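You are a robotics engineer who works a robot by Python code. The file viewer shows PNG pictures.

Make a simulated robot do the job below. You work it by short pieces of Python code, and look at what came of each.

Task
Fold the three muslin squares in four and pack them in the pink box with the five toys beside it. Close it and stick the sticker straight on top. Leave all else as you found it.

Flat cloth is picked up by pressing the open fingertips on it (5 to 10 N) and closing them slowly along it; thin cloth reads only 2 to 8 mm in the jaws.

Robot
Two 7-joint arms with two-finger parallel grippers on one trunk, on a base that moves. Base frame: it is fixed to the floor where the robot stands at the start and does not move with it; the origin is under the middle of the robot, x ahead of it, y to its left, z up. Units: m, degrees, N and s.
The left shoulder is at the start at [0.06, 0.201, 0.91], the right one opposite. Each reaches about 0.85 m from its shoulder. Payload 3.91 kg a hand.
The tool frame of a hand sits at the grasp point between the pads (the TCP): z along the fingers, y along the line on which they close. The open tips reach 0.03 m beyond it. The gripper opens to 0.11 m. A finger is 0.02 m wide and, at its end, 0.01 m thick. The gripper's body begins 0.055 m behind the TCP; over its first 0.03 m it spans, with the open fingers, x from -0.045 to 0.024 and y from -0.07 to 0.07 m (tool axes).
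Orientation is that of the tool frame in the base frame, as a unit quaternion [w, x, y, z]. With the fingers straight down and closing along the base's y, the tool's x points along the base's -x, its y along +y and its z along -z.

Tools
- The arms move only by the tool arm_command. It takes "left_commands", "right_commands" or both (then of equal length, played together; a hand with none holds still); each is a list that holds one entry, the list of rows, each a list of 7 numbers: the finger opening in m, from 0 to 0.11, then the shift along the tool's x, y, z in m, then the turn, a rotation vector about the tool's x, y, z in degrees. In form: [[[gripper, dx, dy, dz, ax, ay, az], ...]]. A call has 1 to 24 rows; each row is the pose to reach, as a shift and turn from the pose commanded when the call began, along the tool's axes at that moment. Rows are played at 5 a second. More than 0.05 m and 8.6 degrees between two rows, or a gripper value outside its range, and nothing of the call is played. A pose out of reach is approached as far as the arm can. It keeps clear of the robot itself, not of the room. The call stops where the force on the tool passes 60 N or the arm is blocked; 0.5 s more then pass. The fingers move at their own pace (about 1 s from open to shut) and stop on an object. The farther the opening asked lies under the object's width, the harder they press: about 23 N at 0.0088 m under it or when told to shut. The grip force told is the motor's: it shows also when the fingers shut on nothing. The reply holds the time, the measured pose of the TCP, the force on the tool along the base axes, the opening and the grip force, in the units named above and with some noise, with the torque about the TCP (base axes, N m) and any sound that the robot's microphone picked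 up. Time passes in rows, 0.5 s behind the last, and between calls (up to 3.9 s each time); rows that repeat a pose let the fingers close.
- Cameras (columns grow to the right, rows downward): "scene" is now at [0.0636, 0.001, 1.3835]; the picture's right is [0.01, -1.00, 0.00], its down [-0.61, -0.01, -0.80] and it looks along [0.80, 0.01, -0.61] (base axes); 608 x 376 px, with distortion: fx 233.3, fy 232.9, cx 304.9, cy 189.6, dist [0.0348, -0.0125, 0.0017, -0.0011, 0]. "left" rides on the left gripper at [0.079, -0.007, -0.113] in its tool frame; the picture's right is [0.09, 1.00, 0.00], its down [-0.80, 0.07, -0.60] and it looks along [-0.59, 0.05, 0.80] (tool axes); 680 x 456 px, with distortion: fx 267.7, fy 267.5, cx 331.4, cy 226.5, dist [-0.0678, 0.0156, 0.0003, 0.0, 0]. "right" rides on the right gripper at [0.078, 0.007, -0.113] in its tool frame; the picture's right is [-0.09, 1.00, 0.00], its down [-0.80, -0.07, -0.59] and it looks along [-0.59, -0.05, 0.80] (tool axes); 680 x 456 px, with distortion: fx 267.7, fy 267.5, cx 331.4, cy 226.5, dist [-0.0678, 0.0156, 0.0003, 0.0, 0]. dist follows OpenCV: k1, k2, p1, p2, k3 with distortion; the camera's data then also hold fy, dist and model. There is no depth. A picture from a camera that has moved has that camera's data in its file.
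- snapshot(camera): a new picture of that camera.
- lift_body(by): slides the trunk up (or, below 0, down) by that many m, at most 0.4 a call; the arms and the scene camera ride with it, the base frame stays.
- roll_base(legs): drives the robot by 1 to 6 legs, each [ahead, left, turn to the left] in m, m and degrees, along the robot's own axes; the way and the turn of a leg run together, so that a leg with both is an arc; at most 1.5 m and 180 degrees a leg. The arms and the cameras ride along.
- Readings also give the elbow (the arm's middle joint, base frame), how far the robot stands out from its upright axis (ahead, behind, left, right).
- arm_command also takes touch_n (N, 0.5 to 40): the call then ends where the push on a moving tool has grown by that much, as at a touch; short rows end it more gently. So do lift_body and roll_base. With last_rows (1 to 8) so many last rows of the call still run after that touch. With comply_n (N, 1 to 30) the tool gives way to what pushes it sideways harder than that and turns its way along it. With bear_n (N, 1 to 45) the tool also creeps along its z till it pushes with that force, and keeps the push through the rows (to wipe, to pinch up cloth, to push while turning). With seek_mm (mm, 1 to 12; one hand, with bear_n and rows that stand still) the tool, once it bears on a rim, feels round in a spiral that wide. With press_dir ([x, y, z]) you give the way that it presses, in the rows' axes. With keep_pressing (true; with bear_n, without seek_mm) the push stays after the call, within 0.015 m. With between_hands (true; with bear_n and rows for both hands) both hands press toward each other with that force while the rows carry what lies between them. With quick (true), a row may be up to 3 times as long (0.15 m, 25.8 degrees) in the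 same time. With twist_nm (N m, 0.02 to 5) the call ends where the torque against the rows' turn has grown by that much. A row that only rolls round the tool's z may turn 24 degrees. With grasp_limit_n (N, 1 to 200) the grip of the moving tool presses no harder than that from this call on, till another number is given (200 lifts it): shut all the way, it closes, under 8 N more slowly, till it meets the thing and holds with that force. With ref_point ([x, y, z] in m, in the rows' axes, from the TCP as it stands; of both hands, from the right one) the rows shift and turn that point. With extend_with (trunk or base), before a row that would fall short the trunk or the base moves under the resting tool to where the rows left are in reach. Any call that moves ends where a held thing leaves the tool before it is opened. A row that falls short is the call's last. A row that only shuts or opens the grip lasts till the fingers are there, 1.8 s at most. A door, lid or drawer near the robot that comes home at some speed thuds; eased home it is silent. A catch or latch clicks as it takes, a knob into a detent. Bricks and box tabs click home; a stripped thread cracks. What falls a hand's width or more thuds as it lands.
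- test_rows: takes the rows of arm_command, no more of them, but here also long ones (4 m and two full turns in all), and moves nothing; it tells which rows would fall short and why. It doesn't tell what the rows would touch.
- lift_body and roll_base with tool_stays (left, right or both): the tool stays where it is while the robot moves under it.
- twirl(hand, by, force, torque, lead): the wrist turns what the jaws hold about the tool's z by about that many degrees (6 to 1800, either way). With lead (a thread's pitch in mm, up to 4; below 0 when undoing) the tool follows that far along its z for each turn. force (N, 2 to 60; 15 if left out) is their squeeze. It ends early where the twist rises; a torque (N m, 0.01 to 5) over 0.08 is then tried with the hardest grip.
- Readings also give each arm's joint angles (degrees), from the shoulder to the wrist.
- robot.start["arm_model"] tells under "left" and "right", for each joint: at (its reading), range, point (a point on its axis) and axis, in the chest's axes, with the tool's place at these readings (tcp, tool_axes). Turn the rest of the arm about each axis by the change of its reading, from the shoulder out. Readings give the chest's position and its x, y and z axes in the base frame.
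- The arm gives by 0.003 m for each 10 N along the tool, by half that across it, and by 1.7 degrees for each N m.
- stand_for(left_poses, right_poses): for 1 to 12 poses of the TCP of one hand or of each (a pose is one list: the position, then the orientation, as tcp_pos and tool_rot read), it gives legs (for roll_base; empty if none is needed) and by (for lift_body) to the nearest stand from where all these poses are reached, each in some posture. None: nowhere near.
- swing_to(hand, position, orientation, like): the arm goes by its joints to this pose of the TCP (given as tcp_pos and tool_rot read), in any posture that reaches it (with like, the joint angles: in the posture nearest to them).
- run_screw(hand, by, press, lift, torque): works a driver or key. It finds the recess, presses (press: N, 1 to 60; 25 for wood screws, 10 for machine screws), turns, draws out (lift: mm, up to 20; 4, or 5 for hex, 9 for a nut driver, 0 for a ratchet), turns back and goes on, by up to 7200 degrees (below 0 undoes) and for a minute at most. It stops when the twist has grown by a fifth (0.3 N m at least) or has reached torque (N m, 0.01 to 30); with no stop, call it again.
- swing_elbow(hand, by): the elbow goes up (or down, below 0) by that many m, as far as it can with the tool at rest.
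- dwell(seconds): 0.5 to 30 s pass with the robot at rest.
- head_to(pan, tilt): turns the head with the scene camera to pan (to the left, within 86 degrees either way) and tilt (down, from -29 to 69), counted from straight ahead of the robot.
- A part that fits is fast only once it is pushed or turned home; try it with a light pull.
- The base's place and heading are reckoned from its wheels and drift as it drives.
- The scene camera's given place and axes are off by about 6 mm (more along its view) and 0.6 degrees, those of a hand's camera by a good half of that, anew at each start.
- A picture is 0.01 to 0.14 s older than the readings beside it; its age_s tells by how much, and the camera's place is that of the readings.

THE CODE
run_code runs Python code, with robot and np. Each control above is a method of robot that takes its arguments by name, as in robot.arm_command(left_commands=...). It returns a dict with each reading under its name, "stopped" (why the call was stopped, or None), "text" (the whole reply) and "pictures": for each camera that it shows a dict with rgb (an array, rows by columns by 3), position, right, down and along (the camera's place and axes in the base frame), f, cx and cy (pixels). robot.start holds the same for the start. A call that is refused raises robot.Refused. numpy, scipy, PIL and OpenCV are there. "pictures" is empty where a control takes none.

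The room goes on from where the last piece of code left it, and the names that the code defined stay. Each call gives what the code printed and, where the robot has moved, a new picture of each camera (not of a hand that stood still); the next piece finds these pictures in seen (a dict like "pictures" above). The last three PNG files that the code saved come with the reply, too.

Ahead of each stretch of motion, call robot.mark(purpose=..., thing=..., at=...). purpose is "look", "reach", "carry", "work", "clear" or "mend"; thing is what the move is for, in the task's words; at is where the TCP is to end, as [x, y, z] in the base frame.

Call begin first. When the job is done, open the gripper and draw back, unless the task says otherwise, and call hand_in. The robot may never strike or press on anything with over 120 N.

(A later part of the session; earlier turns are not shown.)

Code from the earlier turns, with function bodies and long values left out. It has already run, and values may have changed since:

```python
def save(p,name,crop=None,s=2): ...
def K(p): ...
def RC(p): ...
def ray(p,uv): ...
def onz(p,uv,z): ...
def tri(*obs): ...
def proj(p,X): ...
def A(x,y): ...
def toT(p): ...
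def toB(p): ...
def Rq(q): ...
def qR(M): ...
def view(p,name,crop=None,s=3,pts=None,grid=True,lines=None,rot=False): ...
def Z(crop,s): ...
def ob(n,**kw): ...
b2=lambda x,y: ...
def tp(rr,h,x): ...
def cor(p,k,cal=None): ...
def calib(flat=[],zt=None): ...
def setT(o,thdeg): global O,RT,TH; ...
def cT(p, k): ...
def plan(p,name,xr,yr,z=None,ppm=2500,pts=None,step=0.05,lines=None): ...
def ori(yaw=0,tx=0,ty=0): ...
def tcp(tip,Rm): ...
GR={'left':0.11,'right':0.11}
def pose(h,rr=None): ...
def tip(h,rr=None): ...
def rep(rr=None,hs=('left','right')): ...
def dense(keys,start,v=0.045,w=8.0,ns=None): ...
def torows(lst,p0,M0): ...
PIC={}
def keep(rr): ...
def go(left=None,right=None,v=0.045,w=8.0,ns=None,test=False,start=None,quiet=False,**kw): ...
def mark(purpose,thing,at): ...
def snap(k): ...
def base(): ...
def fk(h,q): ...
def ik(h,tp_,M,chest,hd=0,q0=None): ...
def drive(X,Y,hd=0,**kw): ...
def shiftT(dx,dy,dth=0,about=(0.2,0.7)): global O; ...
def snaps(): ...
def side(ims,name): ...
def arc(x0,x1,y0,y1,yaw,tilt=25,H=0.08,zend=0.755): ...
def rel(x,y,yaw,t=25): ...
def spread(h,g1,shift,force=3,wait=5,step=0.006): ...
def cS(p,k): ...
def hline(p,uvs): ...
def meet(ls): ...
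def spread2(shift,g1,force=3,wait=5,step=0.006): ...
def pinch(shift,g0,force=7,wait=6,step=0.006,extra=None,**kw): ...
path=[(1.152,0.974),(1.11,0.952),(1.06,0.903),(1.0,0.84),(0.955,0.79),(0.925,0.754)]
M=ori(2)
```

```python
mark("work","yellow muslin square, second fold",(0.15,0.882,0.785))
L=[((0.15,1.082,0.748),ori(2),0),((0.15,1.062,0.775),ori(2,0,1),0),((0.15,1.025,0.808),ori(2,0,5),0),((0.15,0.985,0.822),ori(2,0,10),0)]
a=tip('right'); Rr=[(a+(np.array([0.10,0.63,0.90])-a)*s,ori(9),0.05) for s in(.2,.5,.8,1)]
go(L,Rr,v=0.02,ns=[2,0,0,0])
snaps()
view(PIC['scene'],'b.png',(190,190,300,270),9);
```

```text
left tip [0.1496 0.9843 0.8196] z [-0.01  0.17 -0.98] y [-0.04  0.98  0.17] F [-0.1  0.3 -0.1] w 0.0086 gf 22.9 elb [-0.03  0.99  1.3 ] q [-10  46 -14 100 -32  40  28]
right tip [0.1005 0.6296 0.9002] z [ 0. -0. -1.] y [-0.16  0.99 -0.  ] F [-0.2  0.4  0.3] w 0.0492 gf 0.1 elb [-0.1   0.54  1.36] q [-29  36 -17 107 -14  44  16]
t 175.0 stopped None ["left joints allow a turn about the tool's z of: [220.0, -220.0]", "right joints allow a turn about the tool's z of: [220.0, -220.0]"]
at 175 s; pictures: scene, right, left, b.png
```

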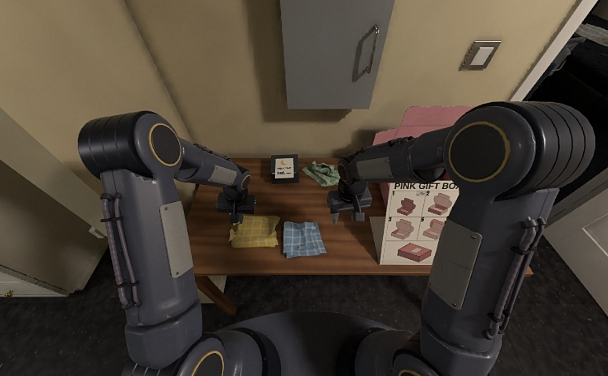

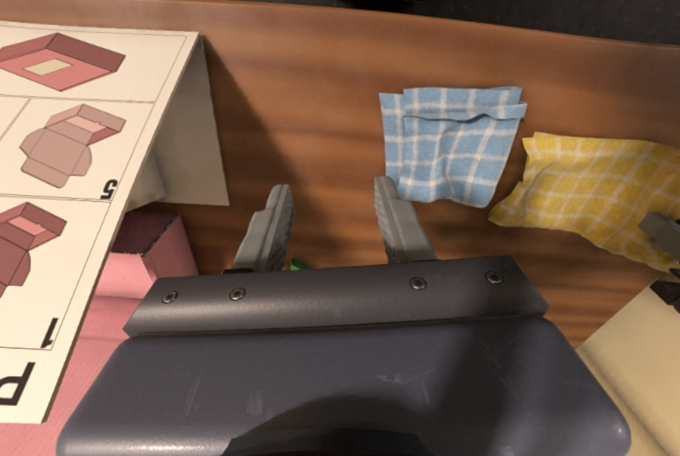

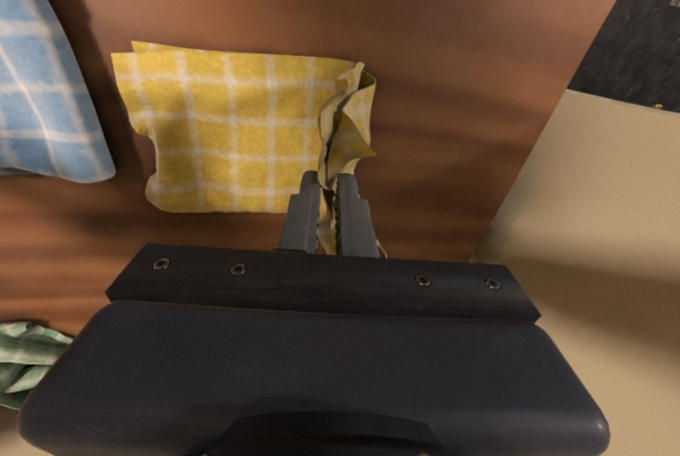

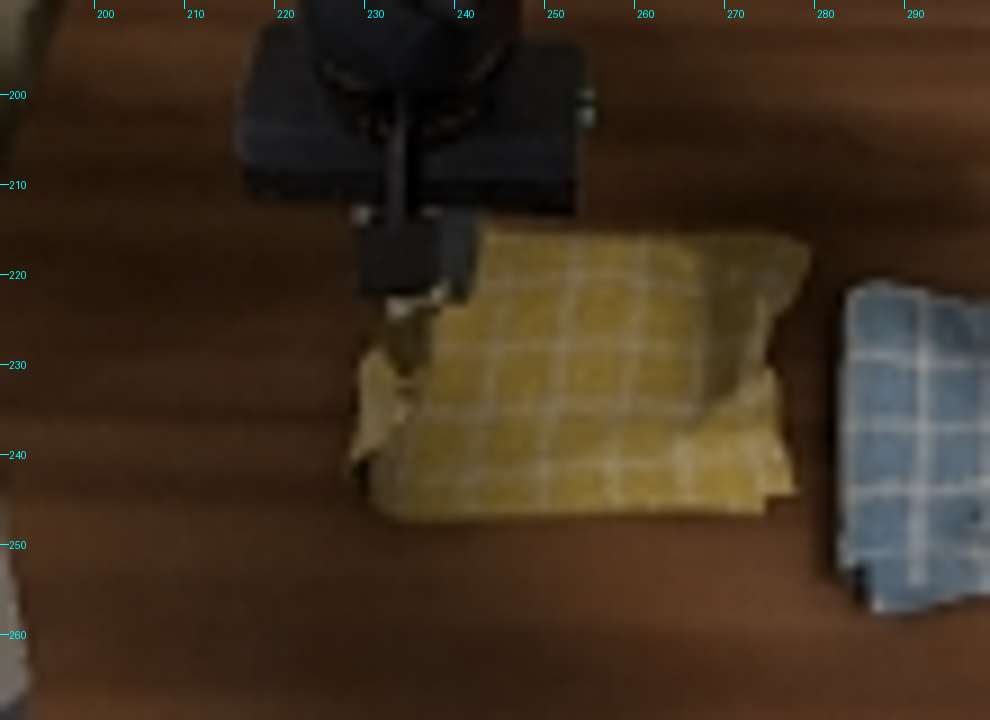

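```python
L=[((0.15,0.945,0.808),ori(2,0,15),0),((0.151,0.91,0.782),ori(2,0,20),0),((0.152,0.893,0.757),ori(2,0,24),0)]
go(L,v=0.018,test=True)
go(L,v=0.018)
snaps()
plan(PIC['left'],'a.png',(0.06,.26),(.82,1.04),ppm=4000,step=.02,z=.748);
```

```text
8 rows: every row is in reach
left tip [0.1517 0.8936 0.7565] z [ 0.    0.41 -0.91] y [-0.03  0.91  0.41] F [0.1 0.4 0. ] w 0.0086 gf 22.9 elb [0.   0.85 1.24] q [-28  67 -20  91 -35  44  50]
t 177.1 stopped None ["left joints allow a turn about the tool's z of: [240.0, -190.0]"]
at 177 s; pictures: scene, left, a.png
```

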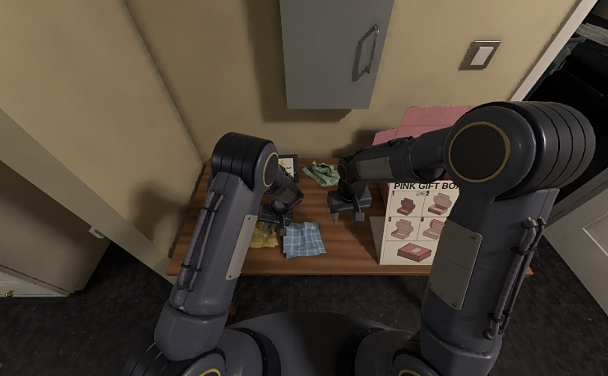

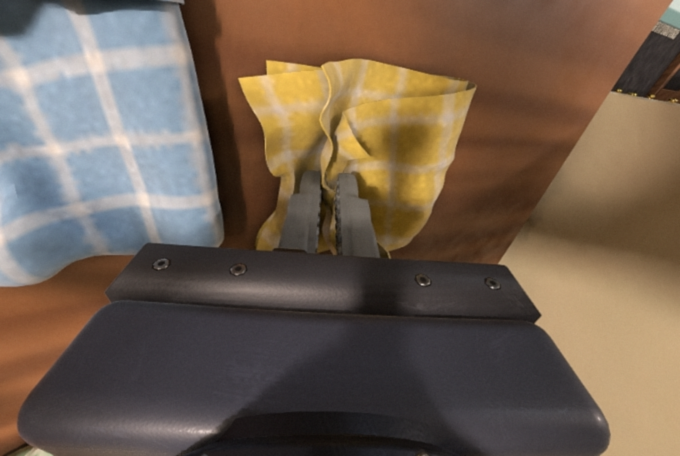

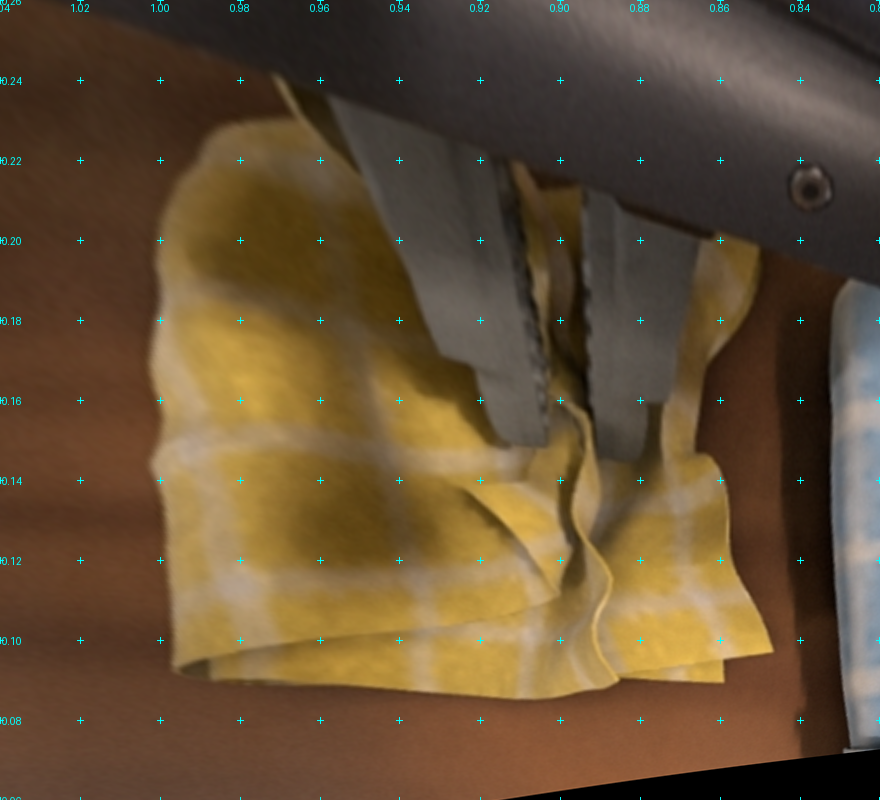

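```python
mark("clear","yellow muslin square, second fold",(0.15,0.90,0.87))
L=[((0.152,0.886,0.756),ori(2,0,24),0),((0.152,0.876,0.761),ori(2,0,16),0.026),((0.152,0.875,0.761),ori(2,0,14),0.028),((0.151,0.835,0.766),ori(2,0,12),0.028),((0.15,0.84,0.79),ori(2,0,8),0.03),((0.15,0.91,0.84),ori(2),0.05)]
go(L,v=[.02,.02,.02,.012,.025,.04],ns=[1,3,2,0,0,0])
snaps()
plan(PIC['left'],'a.png',(0.04,.26),(.66,1.04),ppm=3600,step=.02,z=.748);
```

```text
left tip [0.1509 0.91   0.84  ] z [-0. -0. -1.] y [-0.03  1.   -0.  ] F [ 0.   0.  -0.1] w 0.0499 gf 0.0 elb [-0.04  1.    1.31] q [ -8  44  -4  99 -26  42  27]
t 180.6 stopped None ["left joints allow a turn about the tool's z of: [230.0, -210.0]"]
at 181 s; pictures: scene, left, a.png
```

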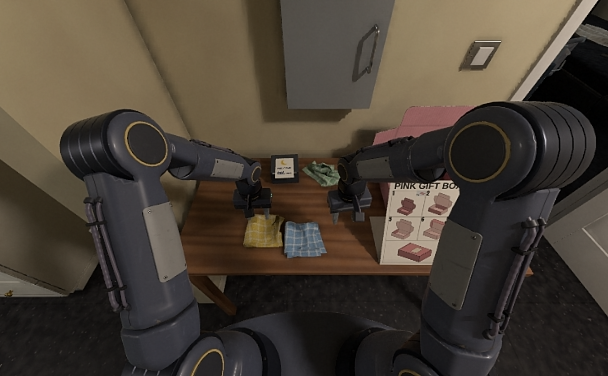

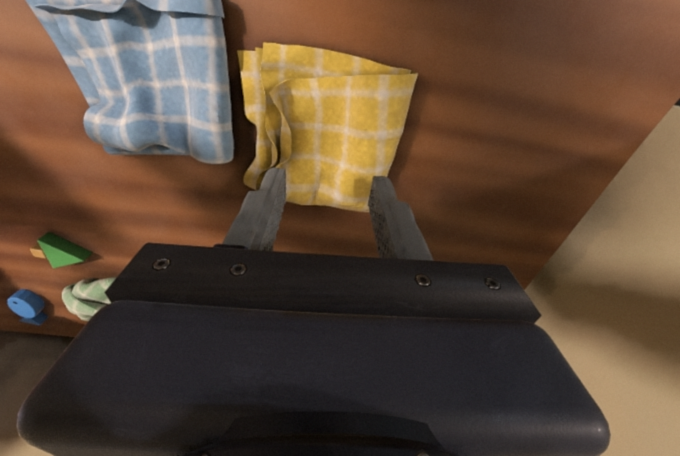

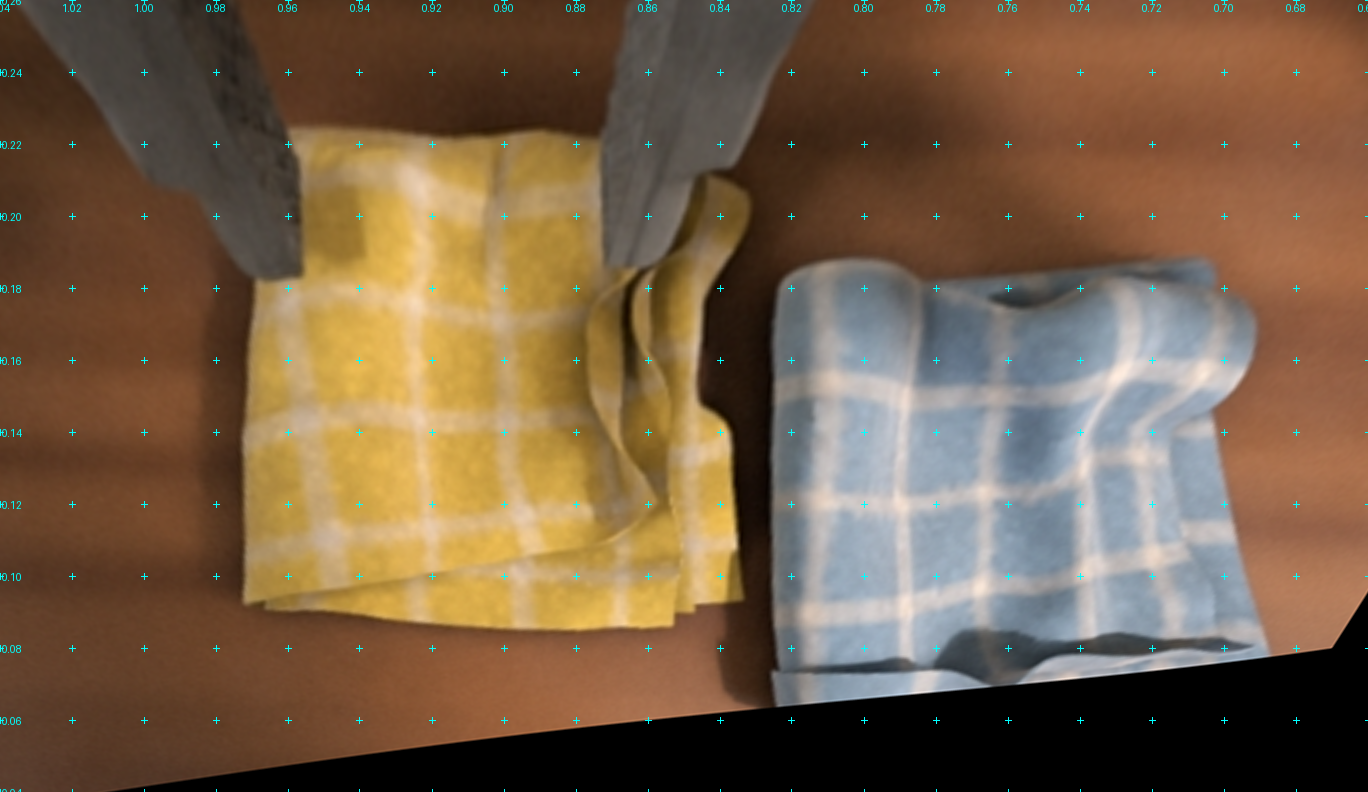

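```python
mark("reach","folded yellow square, spine",(0.154,0.957,0.772))
M=ori(1)
go(left=[((0.154,0.955,0.79),M,0.042),((0.154,0.958,0.754),M,0.042)],v=0.03,ns=[0,3],quiet=True)
snap('left'); plan(PIC['left'],'a.png',(0.06,.24),(0.86,1.02),ppm=4000,step=.02,z=.748);
pinch({'left':(0,0,-0.006)},0.042,force=7,extra={'left':(0,-0.02,0)})
snaps()
view(PIC['left'],'b.png',(180,20,450,280),3.5);
```

```text
left tip [0.1542 0.9394 0.7425] z [ 0.    0.01 -1.  ] y [-0.02  1.    0.01] F [0.5 1.4 8.3] w 0.0096 gf 22.8 elb [0.01 1.   1.25] q [ -3  56  -8  97 -29  30  25]
t 185.2 stopped None ["left joints allow a turn about the tool's z of: [220.0, -220.0]"]
at 185 s; pictures: scene, left, a.png, b.png
```

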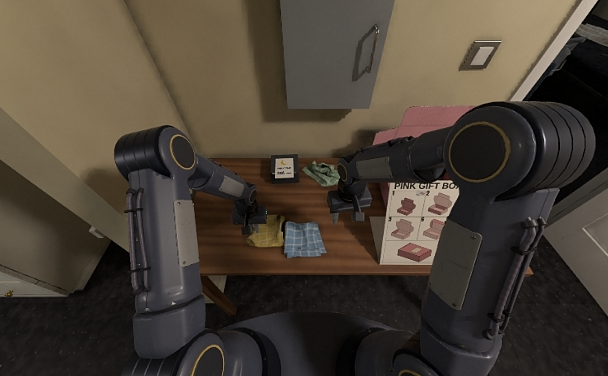

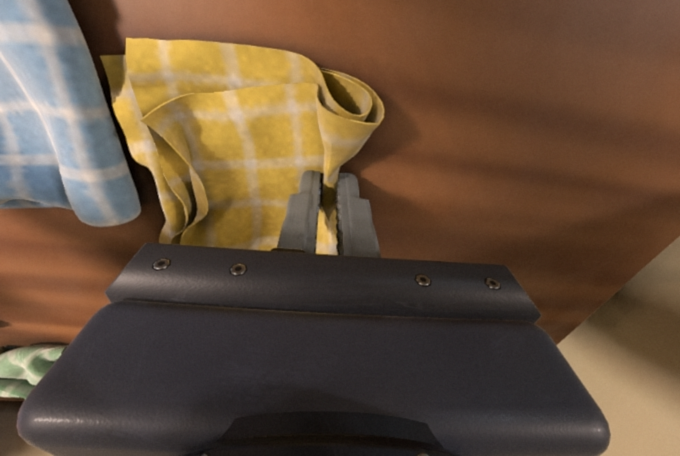

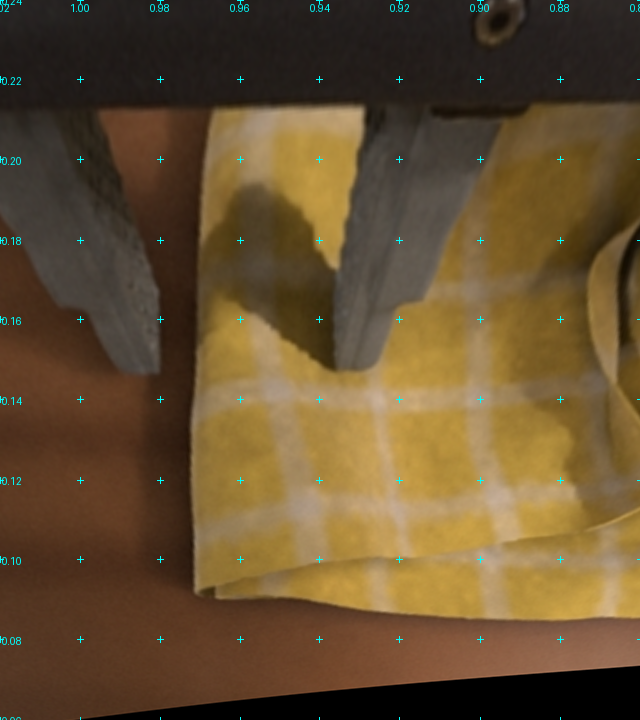

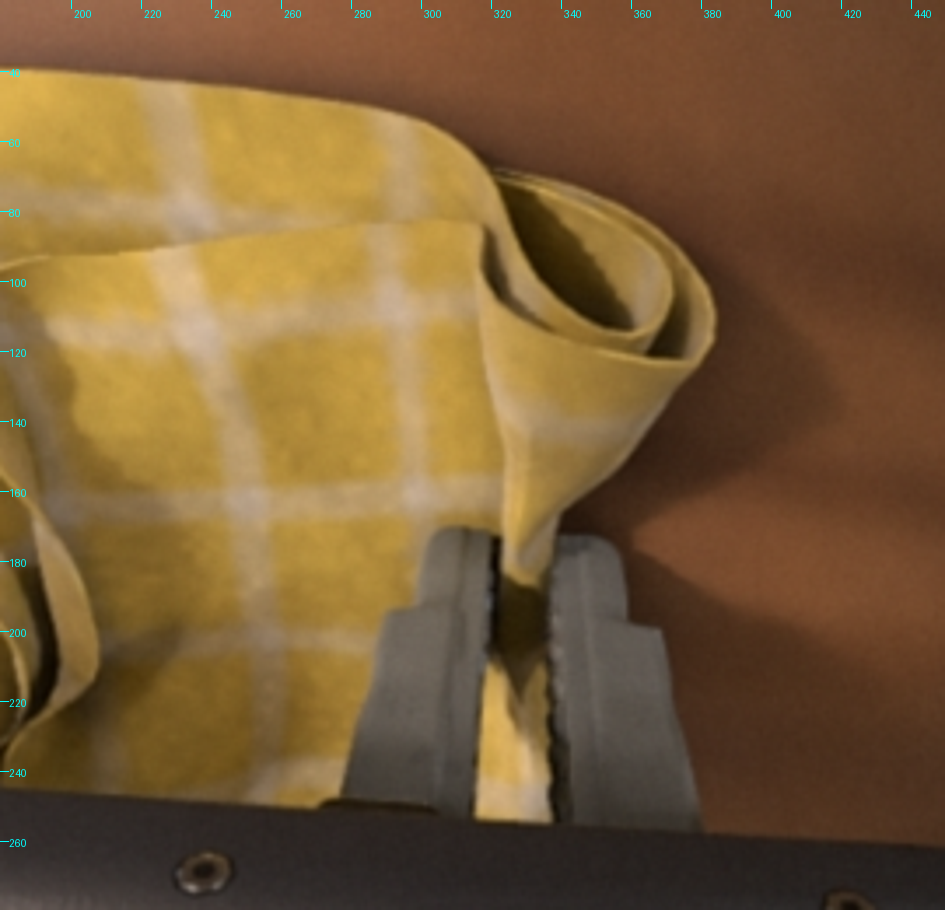

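```python
mark("reach","folded blue square, spine",(0.12,0.812,0.775))
M=ori(1)
L=[((0.154,0.94,0.75),M,0),((0.152,0.945,0.80),M,0),((0.145,0.98,0.87),M,0),((0.14,1.02,0.90),M,0),((0.14,1.025,0.905),M,0)]
a=tip('right')
Rr=[(a+[0,0.01,0],ori(9),0.048),(a+[0.005,0.05,-0.01],ori(8),0.046),((0.115,0.76,0.85),ori(6),0.044),((0.12,0.811,0.79),ori(5),0.042),((0.12,0.812,0.755),ori(5),0.042)]
go(L,Rr,v=0.03,ns=[2,0,0,0,3])
snaps(); plan(PIC['right'],'a.png',(0.02,.20),(0.70,0.88),ppm=4000,step=.02,z=.748);
view(PIC['scene'],'b.png',(170,170,300,270),8);
```

```text
left tip [0.1397 1.0257 0.902 ] z [-0.01 -0.01 -1.  ] y [-0.02  1.   -0.01] F [ 0.3  0.2 -0.5] w 0.0091 gf 22.7 elb [-0.1   1.06  1.34] q [  4  30  -4  99 -23  50   8]
right tip [0.1195 0.8125 0.7549] z [ 0. -0. -1.] y [-0.09  1.   -0.  ] F [-0.4  0.2 -0.1] w 0.0432 gf 0.1 elb [-0.02  0.69  1.24] q [-39  71 -13  85  -8  36  35]
t 188.5 stopped None ["left joints allow a turn about the tool's z of: [200.0, -220.0]", "right joints allow a turn about the tool's z of: [180.0, -240.0]"]
at 189 s; pictures: scene, right, left, a.png, b.png
```

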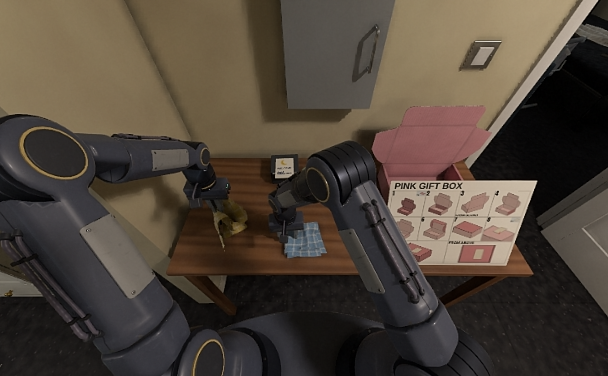

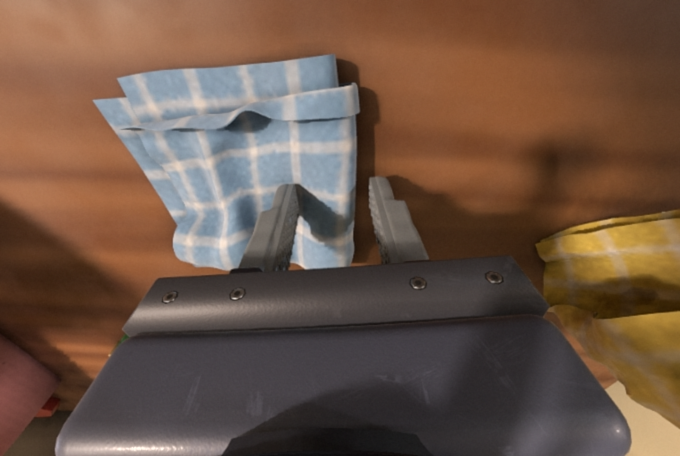

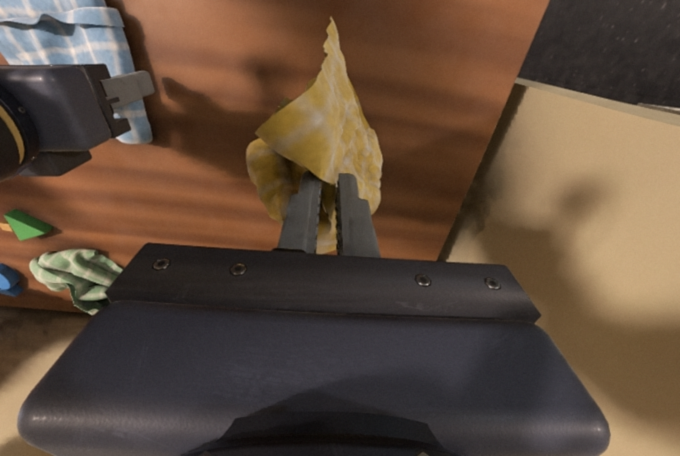

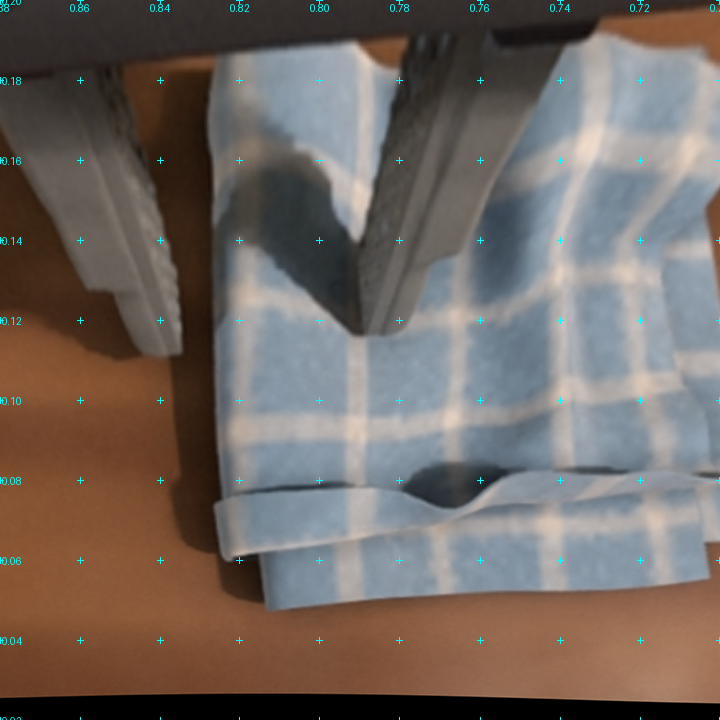

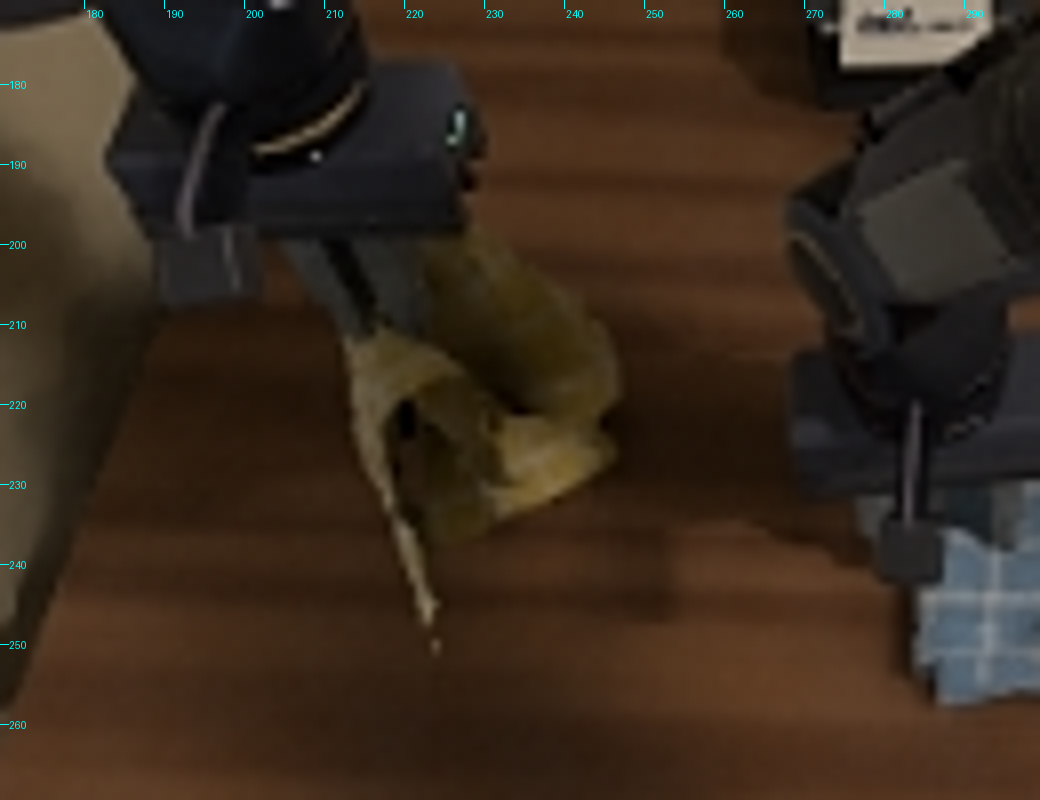

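```python
print(tri((PIC['scene'],(224,251)),(PIC['left'],(331,17))))
print(tri((PIC['scene'],(246,226)),(PIC['left'],(255,134))), tri((PIC['scene'],(246,226)),(PIC['right'],(536,245))))
print(tri((PIC['left'],(247,150)),(PIC['right'],(536,245))))
view(PIC['left'],'a.png',(220,0,420,270),4.5);
view(PIC['right'],'b.png',(500,180,680,456),4.5);
```

```text
(array([0.0523, 1.0186, 0.7887]), [0.0007, 0.0007])
(array([0.145 , 0.9587, 0.7965]), [0.0033, 0.0033]) (array([0.1769, 0.9776, 0.7347]), [0.0006, 0.0006])
(array([0.1632, 0.9454, 0.7679]), [0.0123, 0.0123])
at 189 s; pictures: a.png, b.png
```

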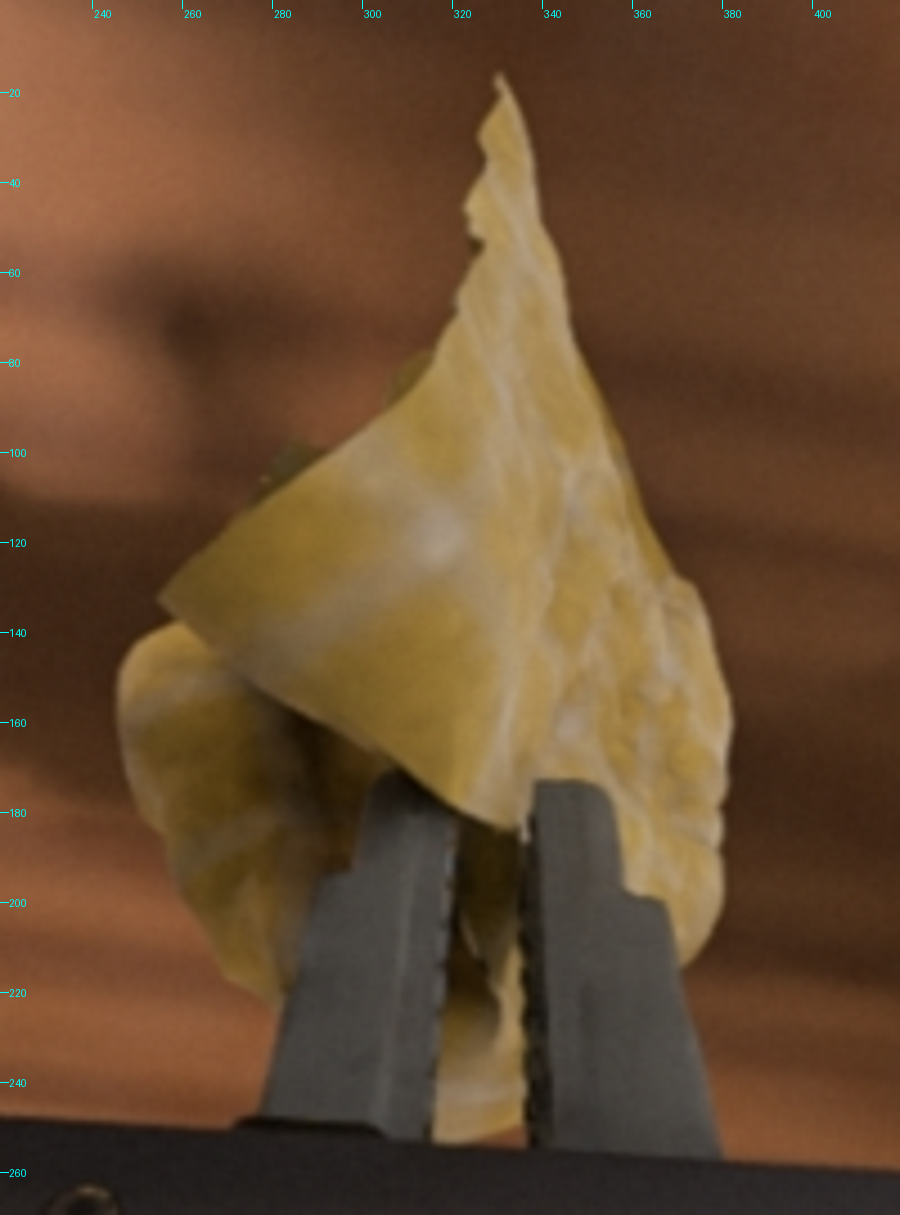

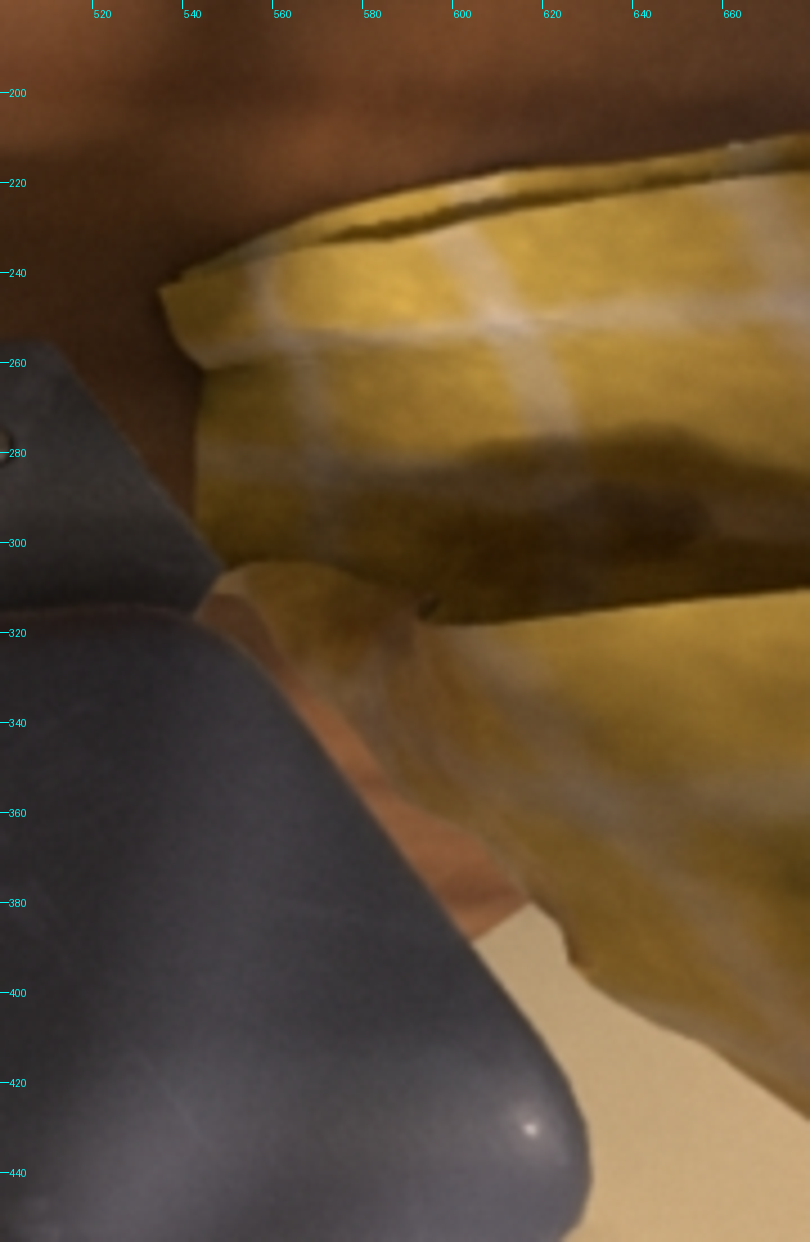

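```python
mark("mend","yellow muslin square, lay it back",(0.195,1.10,0.785))
M=ori(1)
go(left=[((0.165,1.005,0.89),M,0),((0.188,0.995,0.862),M,0),((0.195,1.03,0.828),M,0),((0.197,1.07,0.788),M,0),((0.197,1.095,0.758),M,0)],v=0.016)
snaps()
side([plan(PIC['scene'],None,(0.04,.32),(.9,1.18),ppm=2700,step=.02,z=.748),plan(PIC['left'],None,(0.04,.32),(.9,1.18),ppm=2700,step=.02,z=.748)],'a.png')
```

```text
left tip [0.1971 1.0949 0.7581] z [ 0.  0. -1.] y [-0.02  1.    0.  ] F [ 0.4 -0.2  0.3] w 0.0091 gf 23.0 elb [-0.01  1.09  1.23] q [ 17  54  -5  82 -24  40   0]
t 192.5 stopped None ["left joints allow a turn about the tool's z of: [190.0, -220.0]"]
at 192 s; pictures: scene, left, a.png
```

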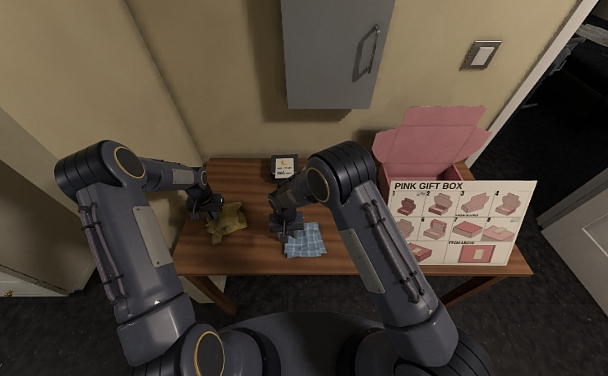

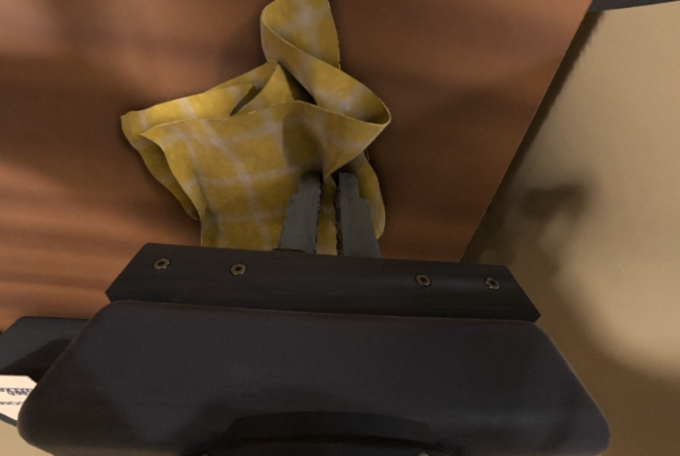

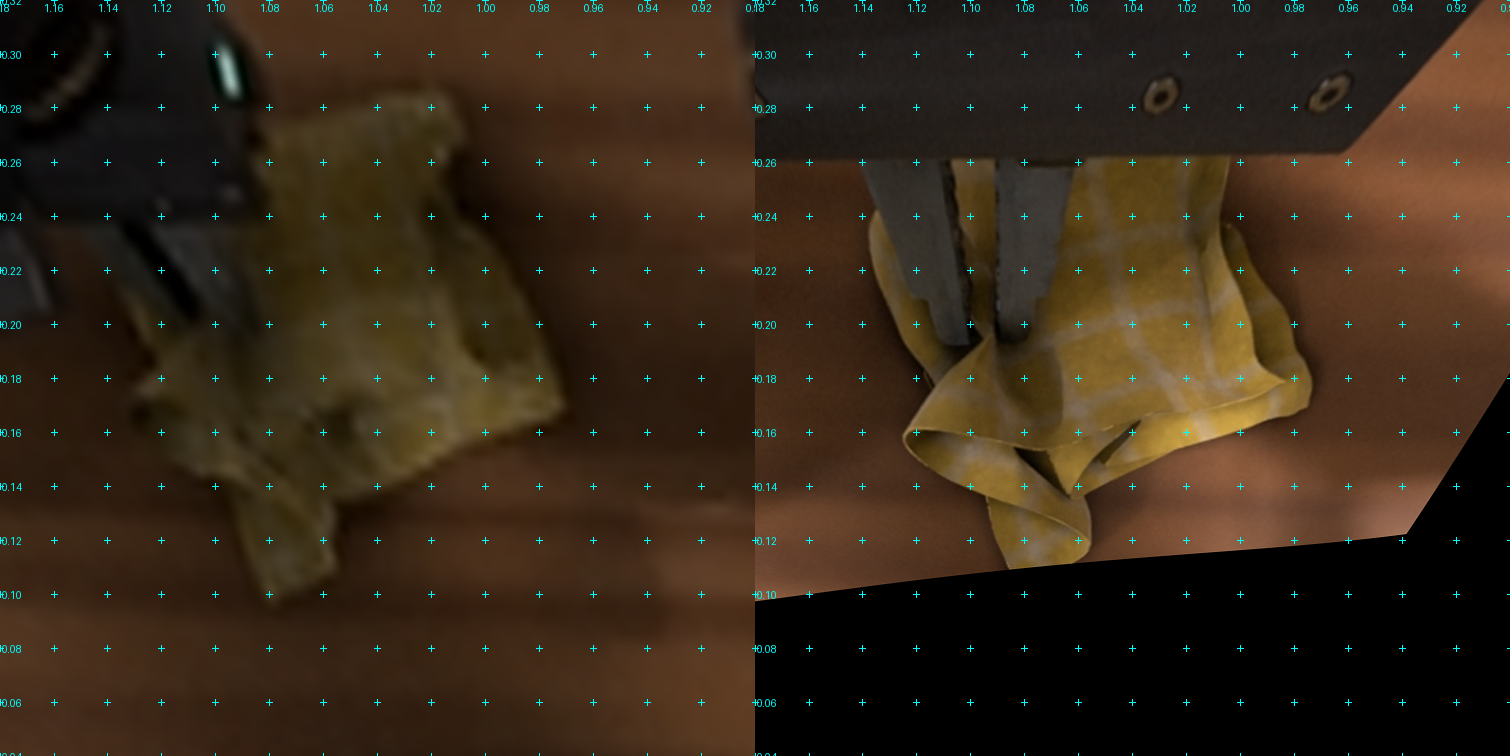

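```python
M=ori(1)
go(left=[((0.197,1.10,0.751),M,0),((0.197,1.112,0.752),M,0.034),((0.197,1.113,0.753),M,0.036),((0.195,1.118,0.79),M,0.04),((0.15,1.08,0.85),M,0.07)],v=[.02,.02,.02,.02,.04],ns=[1,3,2,0,0])
snaps()
plan(PIC['left'],'a.png',(0.04,.32),(.9,1.18),ppm=4000,step=.02,z=.748);
```

```text
left tip [0.1498 1.0802 0.8498] z [-0. -0. -1.] y [-0.02  1.   -0.  ] F [-0.  -0.3 -0.3] w 0.0696 gf 0.1 elb [-0.07  1.08  1.31] q [ 13  37  -4  95 -24  45   1]
t 195.1 stopped None ["left joints allow a turn about the tool's z of: [200.0, -230.0]"]
at 195 s; pictures: scene, left, a.png
```

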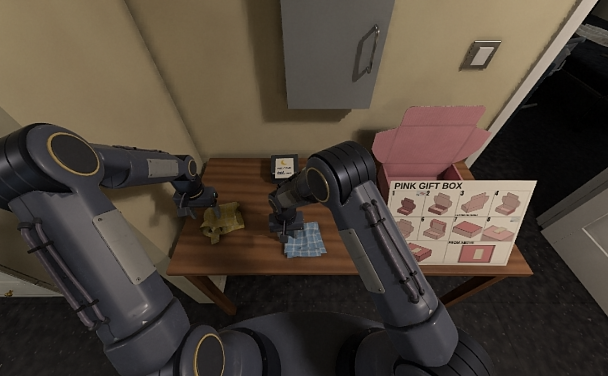

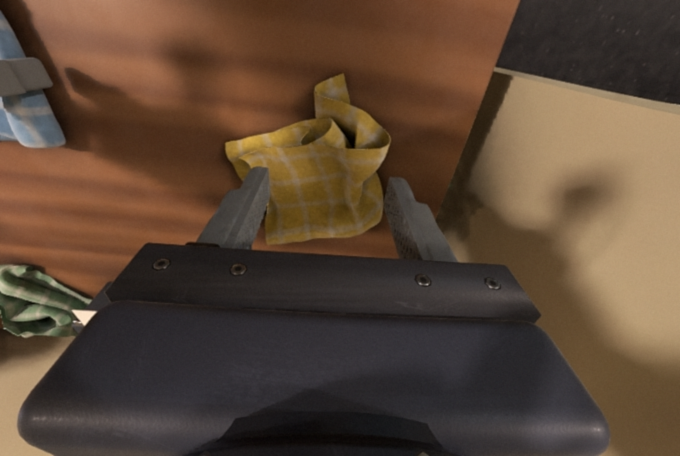

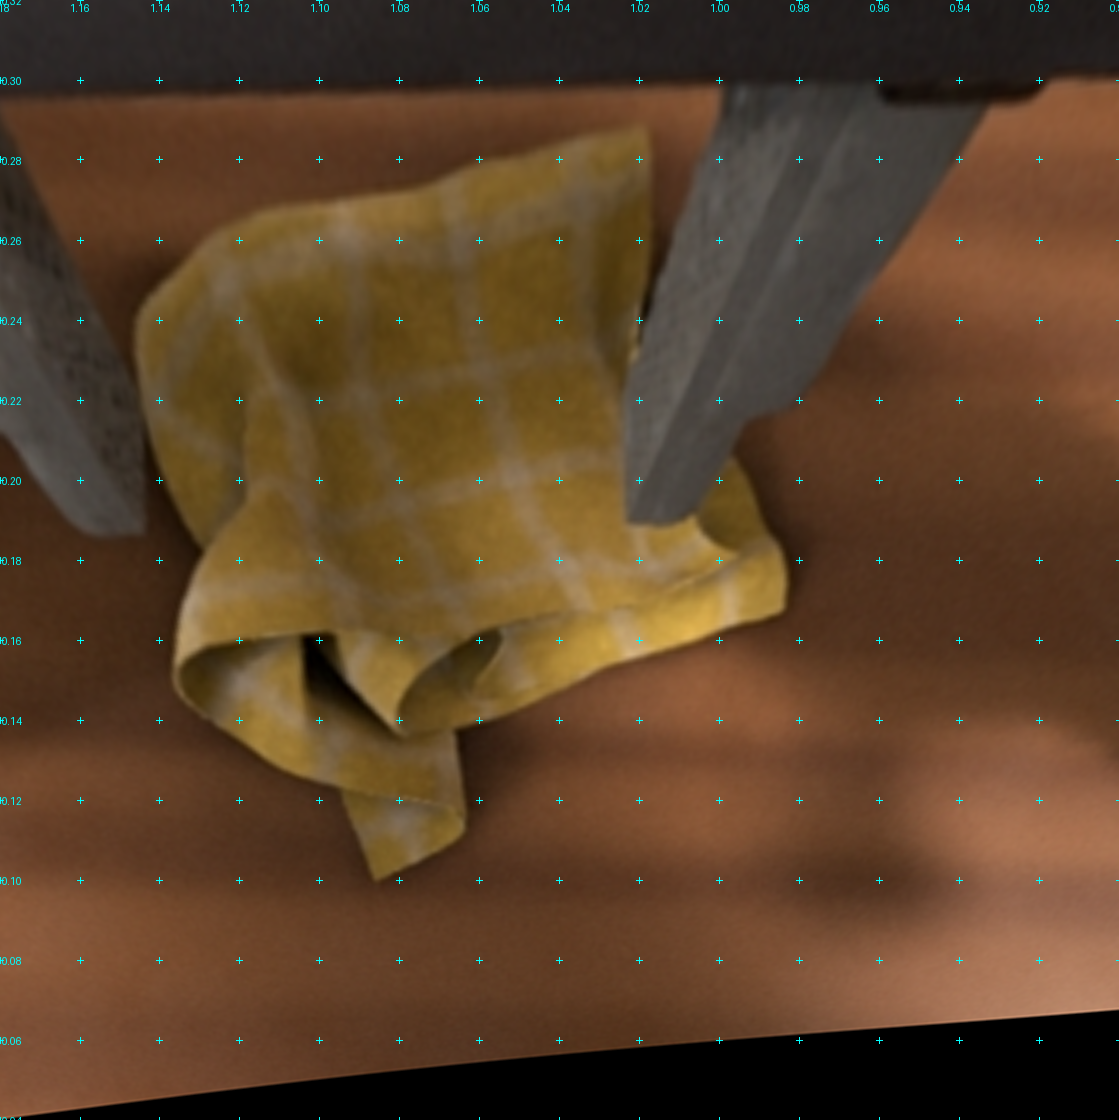

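```python
mark("mend","yellow muslin square, draw out the bottom corner",(0.066,1.105,0.772))
M=ori(118)
L=[((0.11,1.072,0.81),ori(60),0.05),((0.090,1.067,0.775),M,0.04),((0.089,1.067,0.750),M,0.04)]
go(L,test=True); go(L,ns=[0,0,3])
snaps()
plan(PIC['left'],'a.png',(0.04,.22),(.98,1.16),ppm=4500,step=.02,z=.744);
```

```text
17 rows: every row is in reach
left tip [0.0899 1.0669 0.7501] z [ 0.  0. -1.] y [-0.88 -0.47  0.  ] F [0.  0.  0.1] w 0.0398 gf 0.1 elb [-0.01  1.01  1.28] q [ -1  50 -30 107  10  21  91]
t 199.5 stopped None ["left joints allow a turn about the tool's z of: [330.0, -120.0]"]
at 199 s; pictures: scene, left, a.png
```

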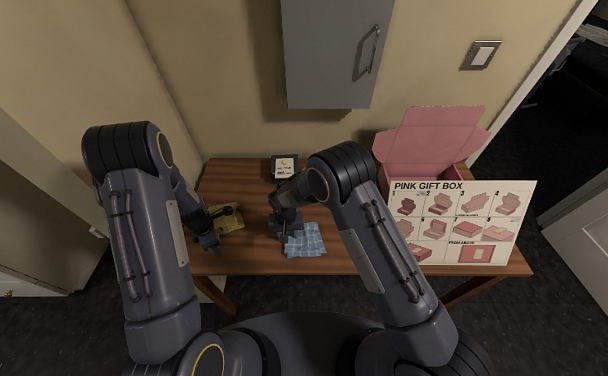

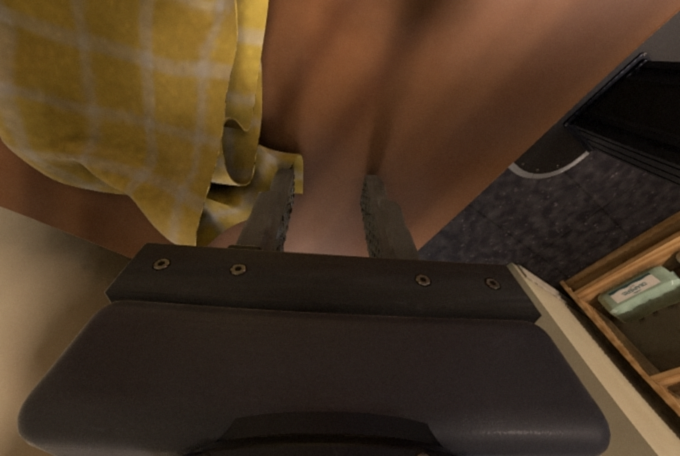

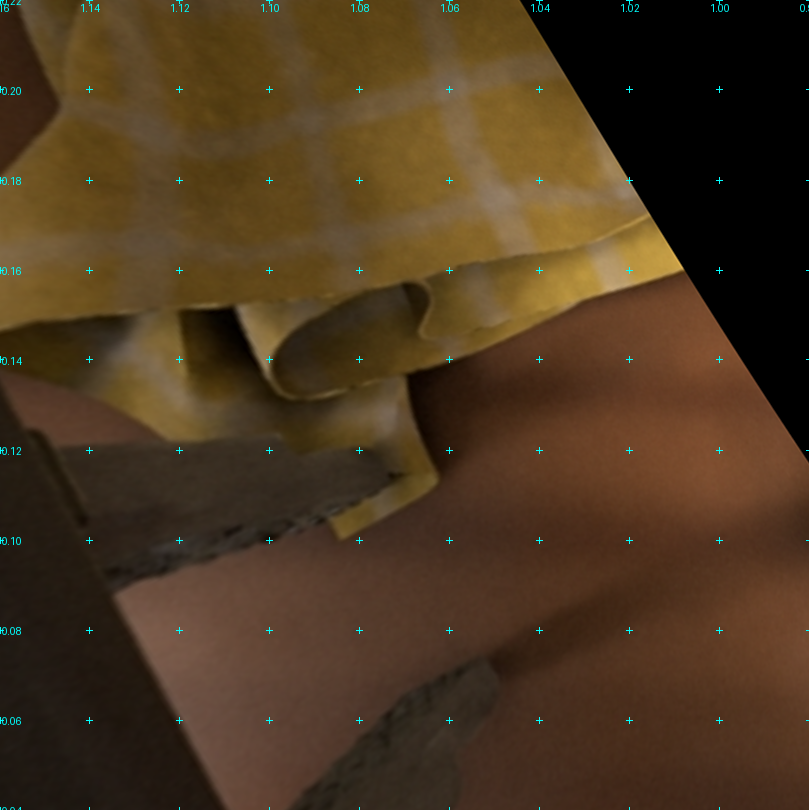

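```python
def slide(h,pre,d,g,force=4,wait=5,n=5):
    p,M=pose(h); rows=[]
    for i in range(wait): rows.append([g,*map(float,M.T@(np.array(pre)*min(1,(i+1)/2))),0,0,0])
    for i in range(n): rows.append([g,*map(float,M.T@(np.array(pre)+np.array(d)*(i+1)/n)),0,0,0])
    rr=keep(robot.arm_command(**{h+'_commands':[rows]},bear_n=force)); GR[h]=g; rep(rr,[h]); return rr
slide('left',(-0.003,0.003,-0.004),(-0.03,0.048,0),0.04,force=5)
t=tip('left'); M=ori(110)
go(left=[((t[0],t[1],0.762),ori(118),0.04),((t[0]+0.018,t[1]+0.004,0.77),M,0.042)],v=0.02)
snaps()
plan(PIC['left'],'a.png',(0.02,.22),(1.0,1.2),ppm=4500,step=.02,z=.744);
```

```text
left tip [0.0573 1.1169 0.7416] z [ 0.01 -0.   -1.  ] y [-0.89 -0.46 -0.01] F [ 0.5 -1.3  5.8] w 0.0398 gf 0.1 elb [-0.03  1.06  1.27] q [  9  47 -28 109   8  18  83]
t 201.9 stopped None ["left joints allow a turn about the tool's z of: [320.0, -140.0]"]
left tip [0.0745 1.1214 0.7684] z [-0.01  0.   -1.  ] y [-0.94 -0.35  0.01] F [-0.1  0.   0.1] w 0.043 gf 0.1 elb [-0.04  1.05  1.29] q [  6  44 -30 106   5  25  80]
t 203.4 stopped None ["left joints allow a turn about the tool's z of: [310.0, -140.0]"]
at 203 s; pictures: scene, left, a.png
```

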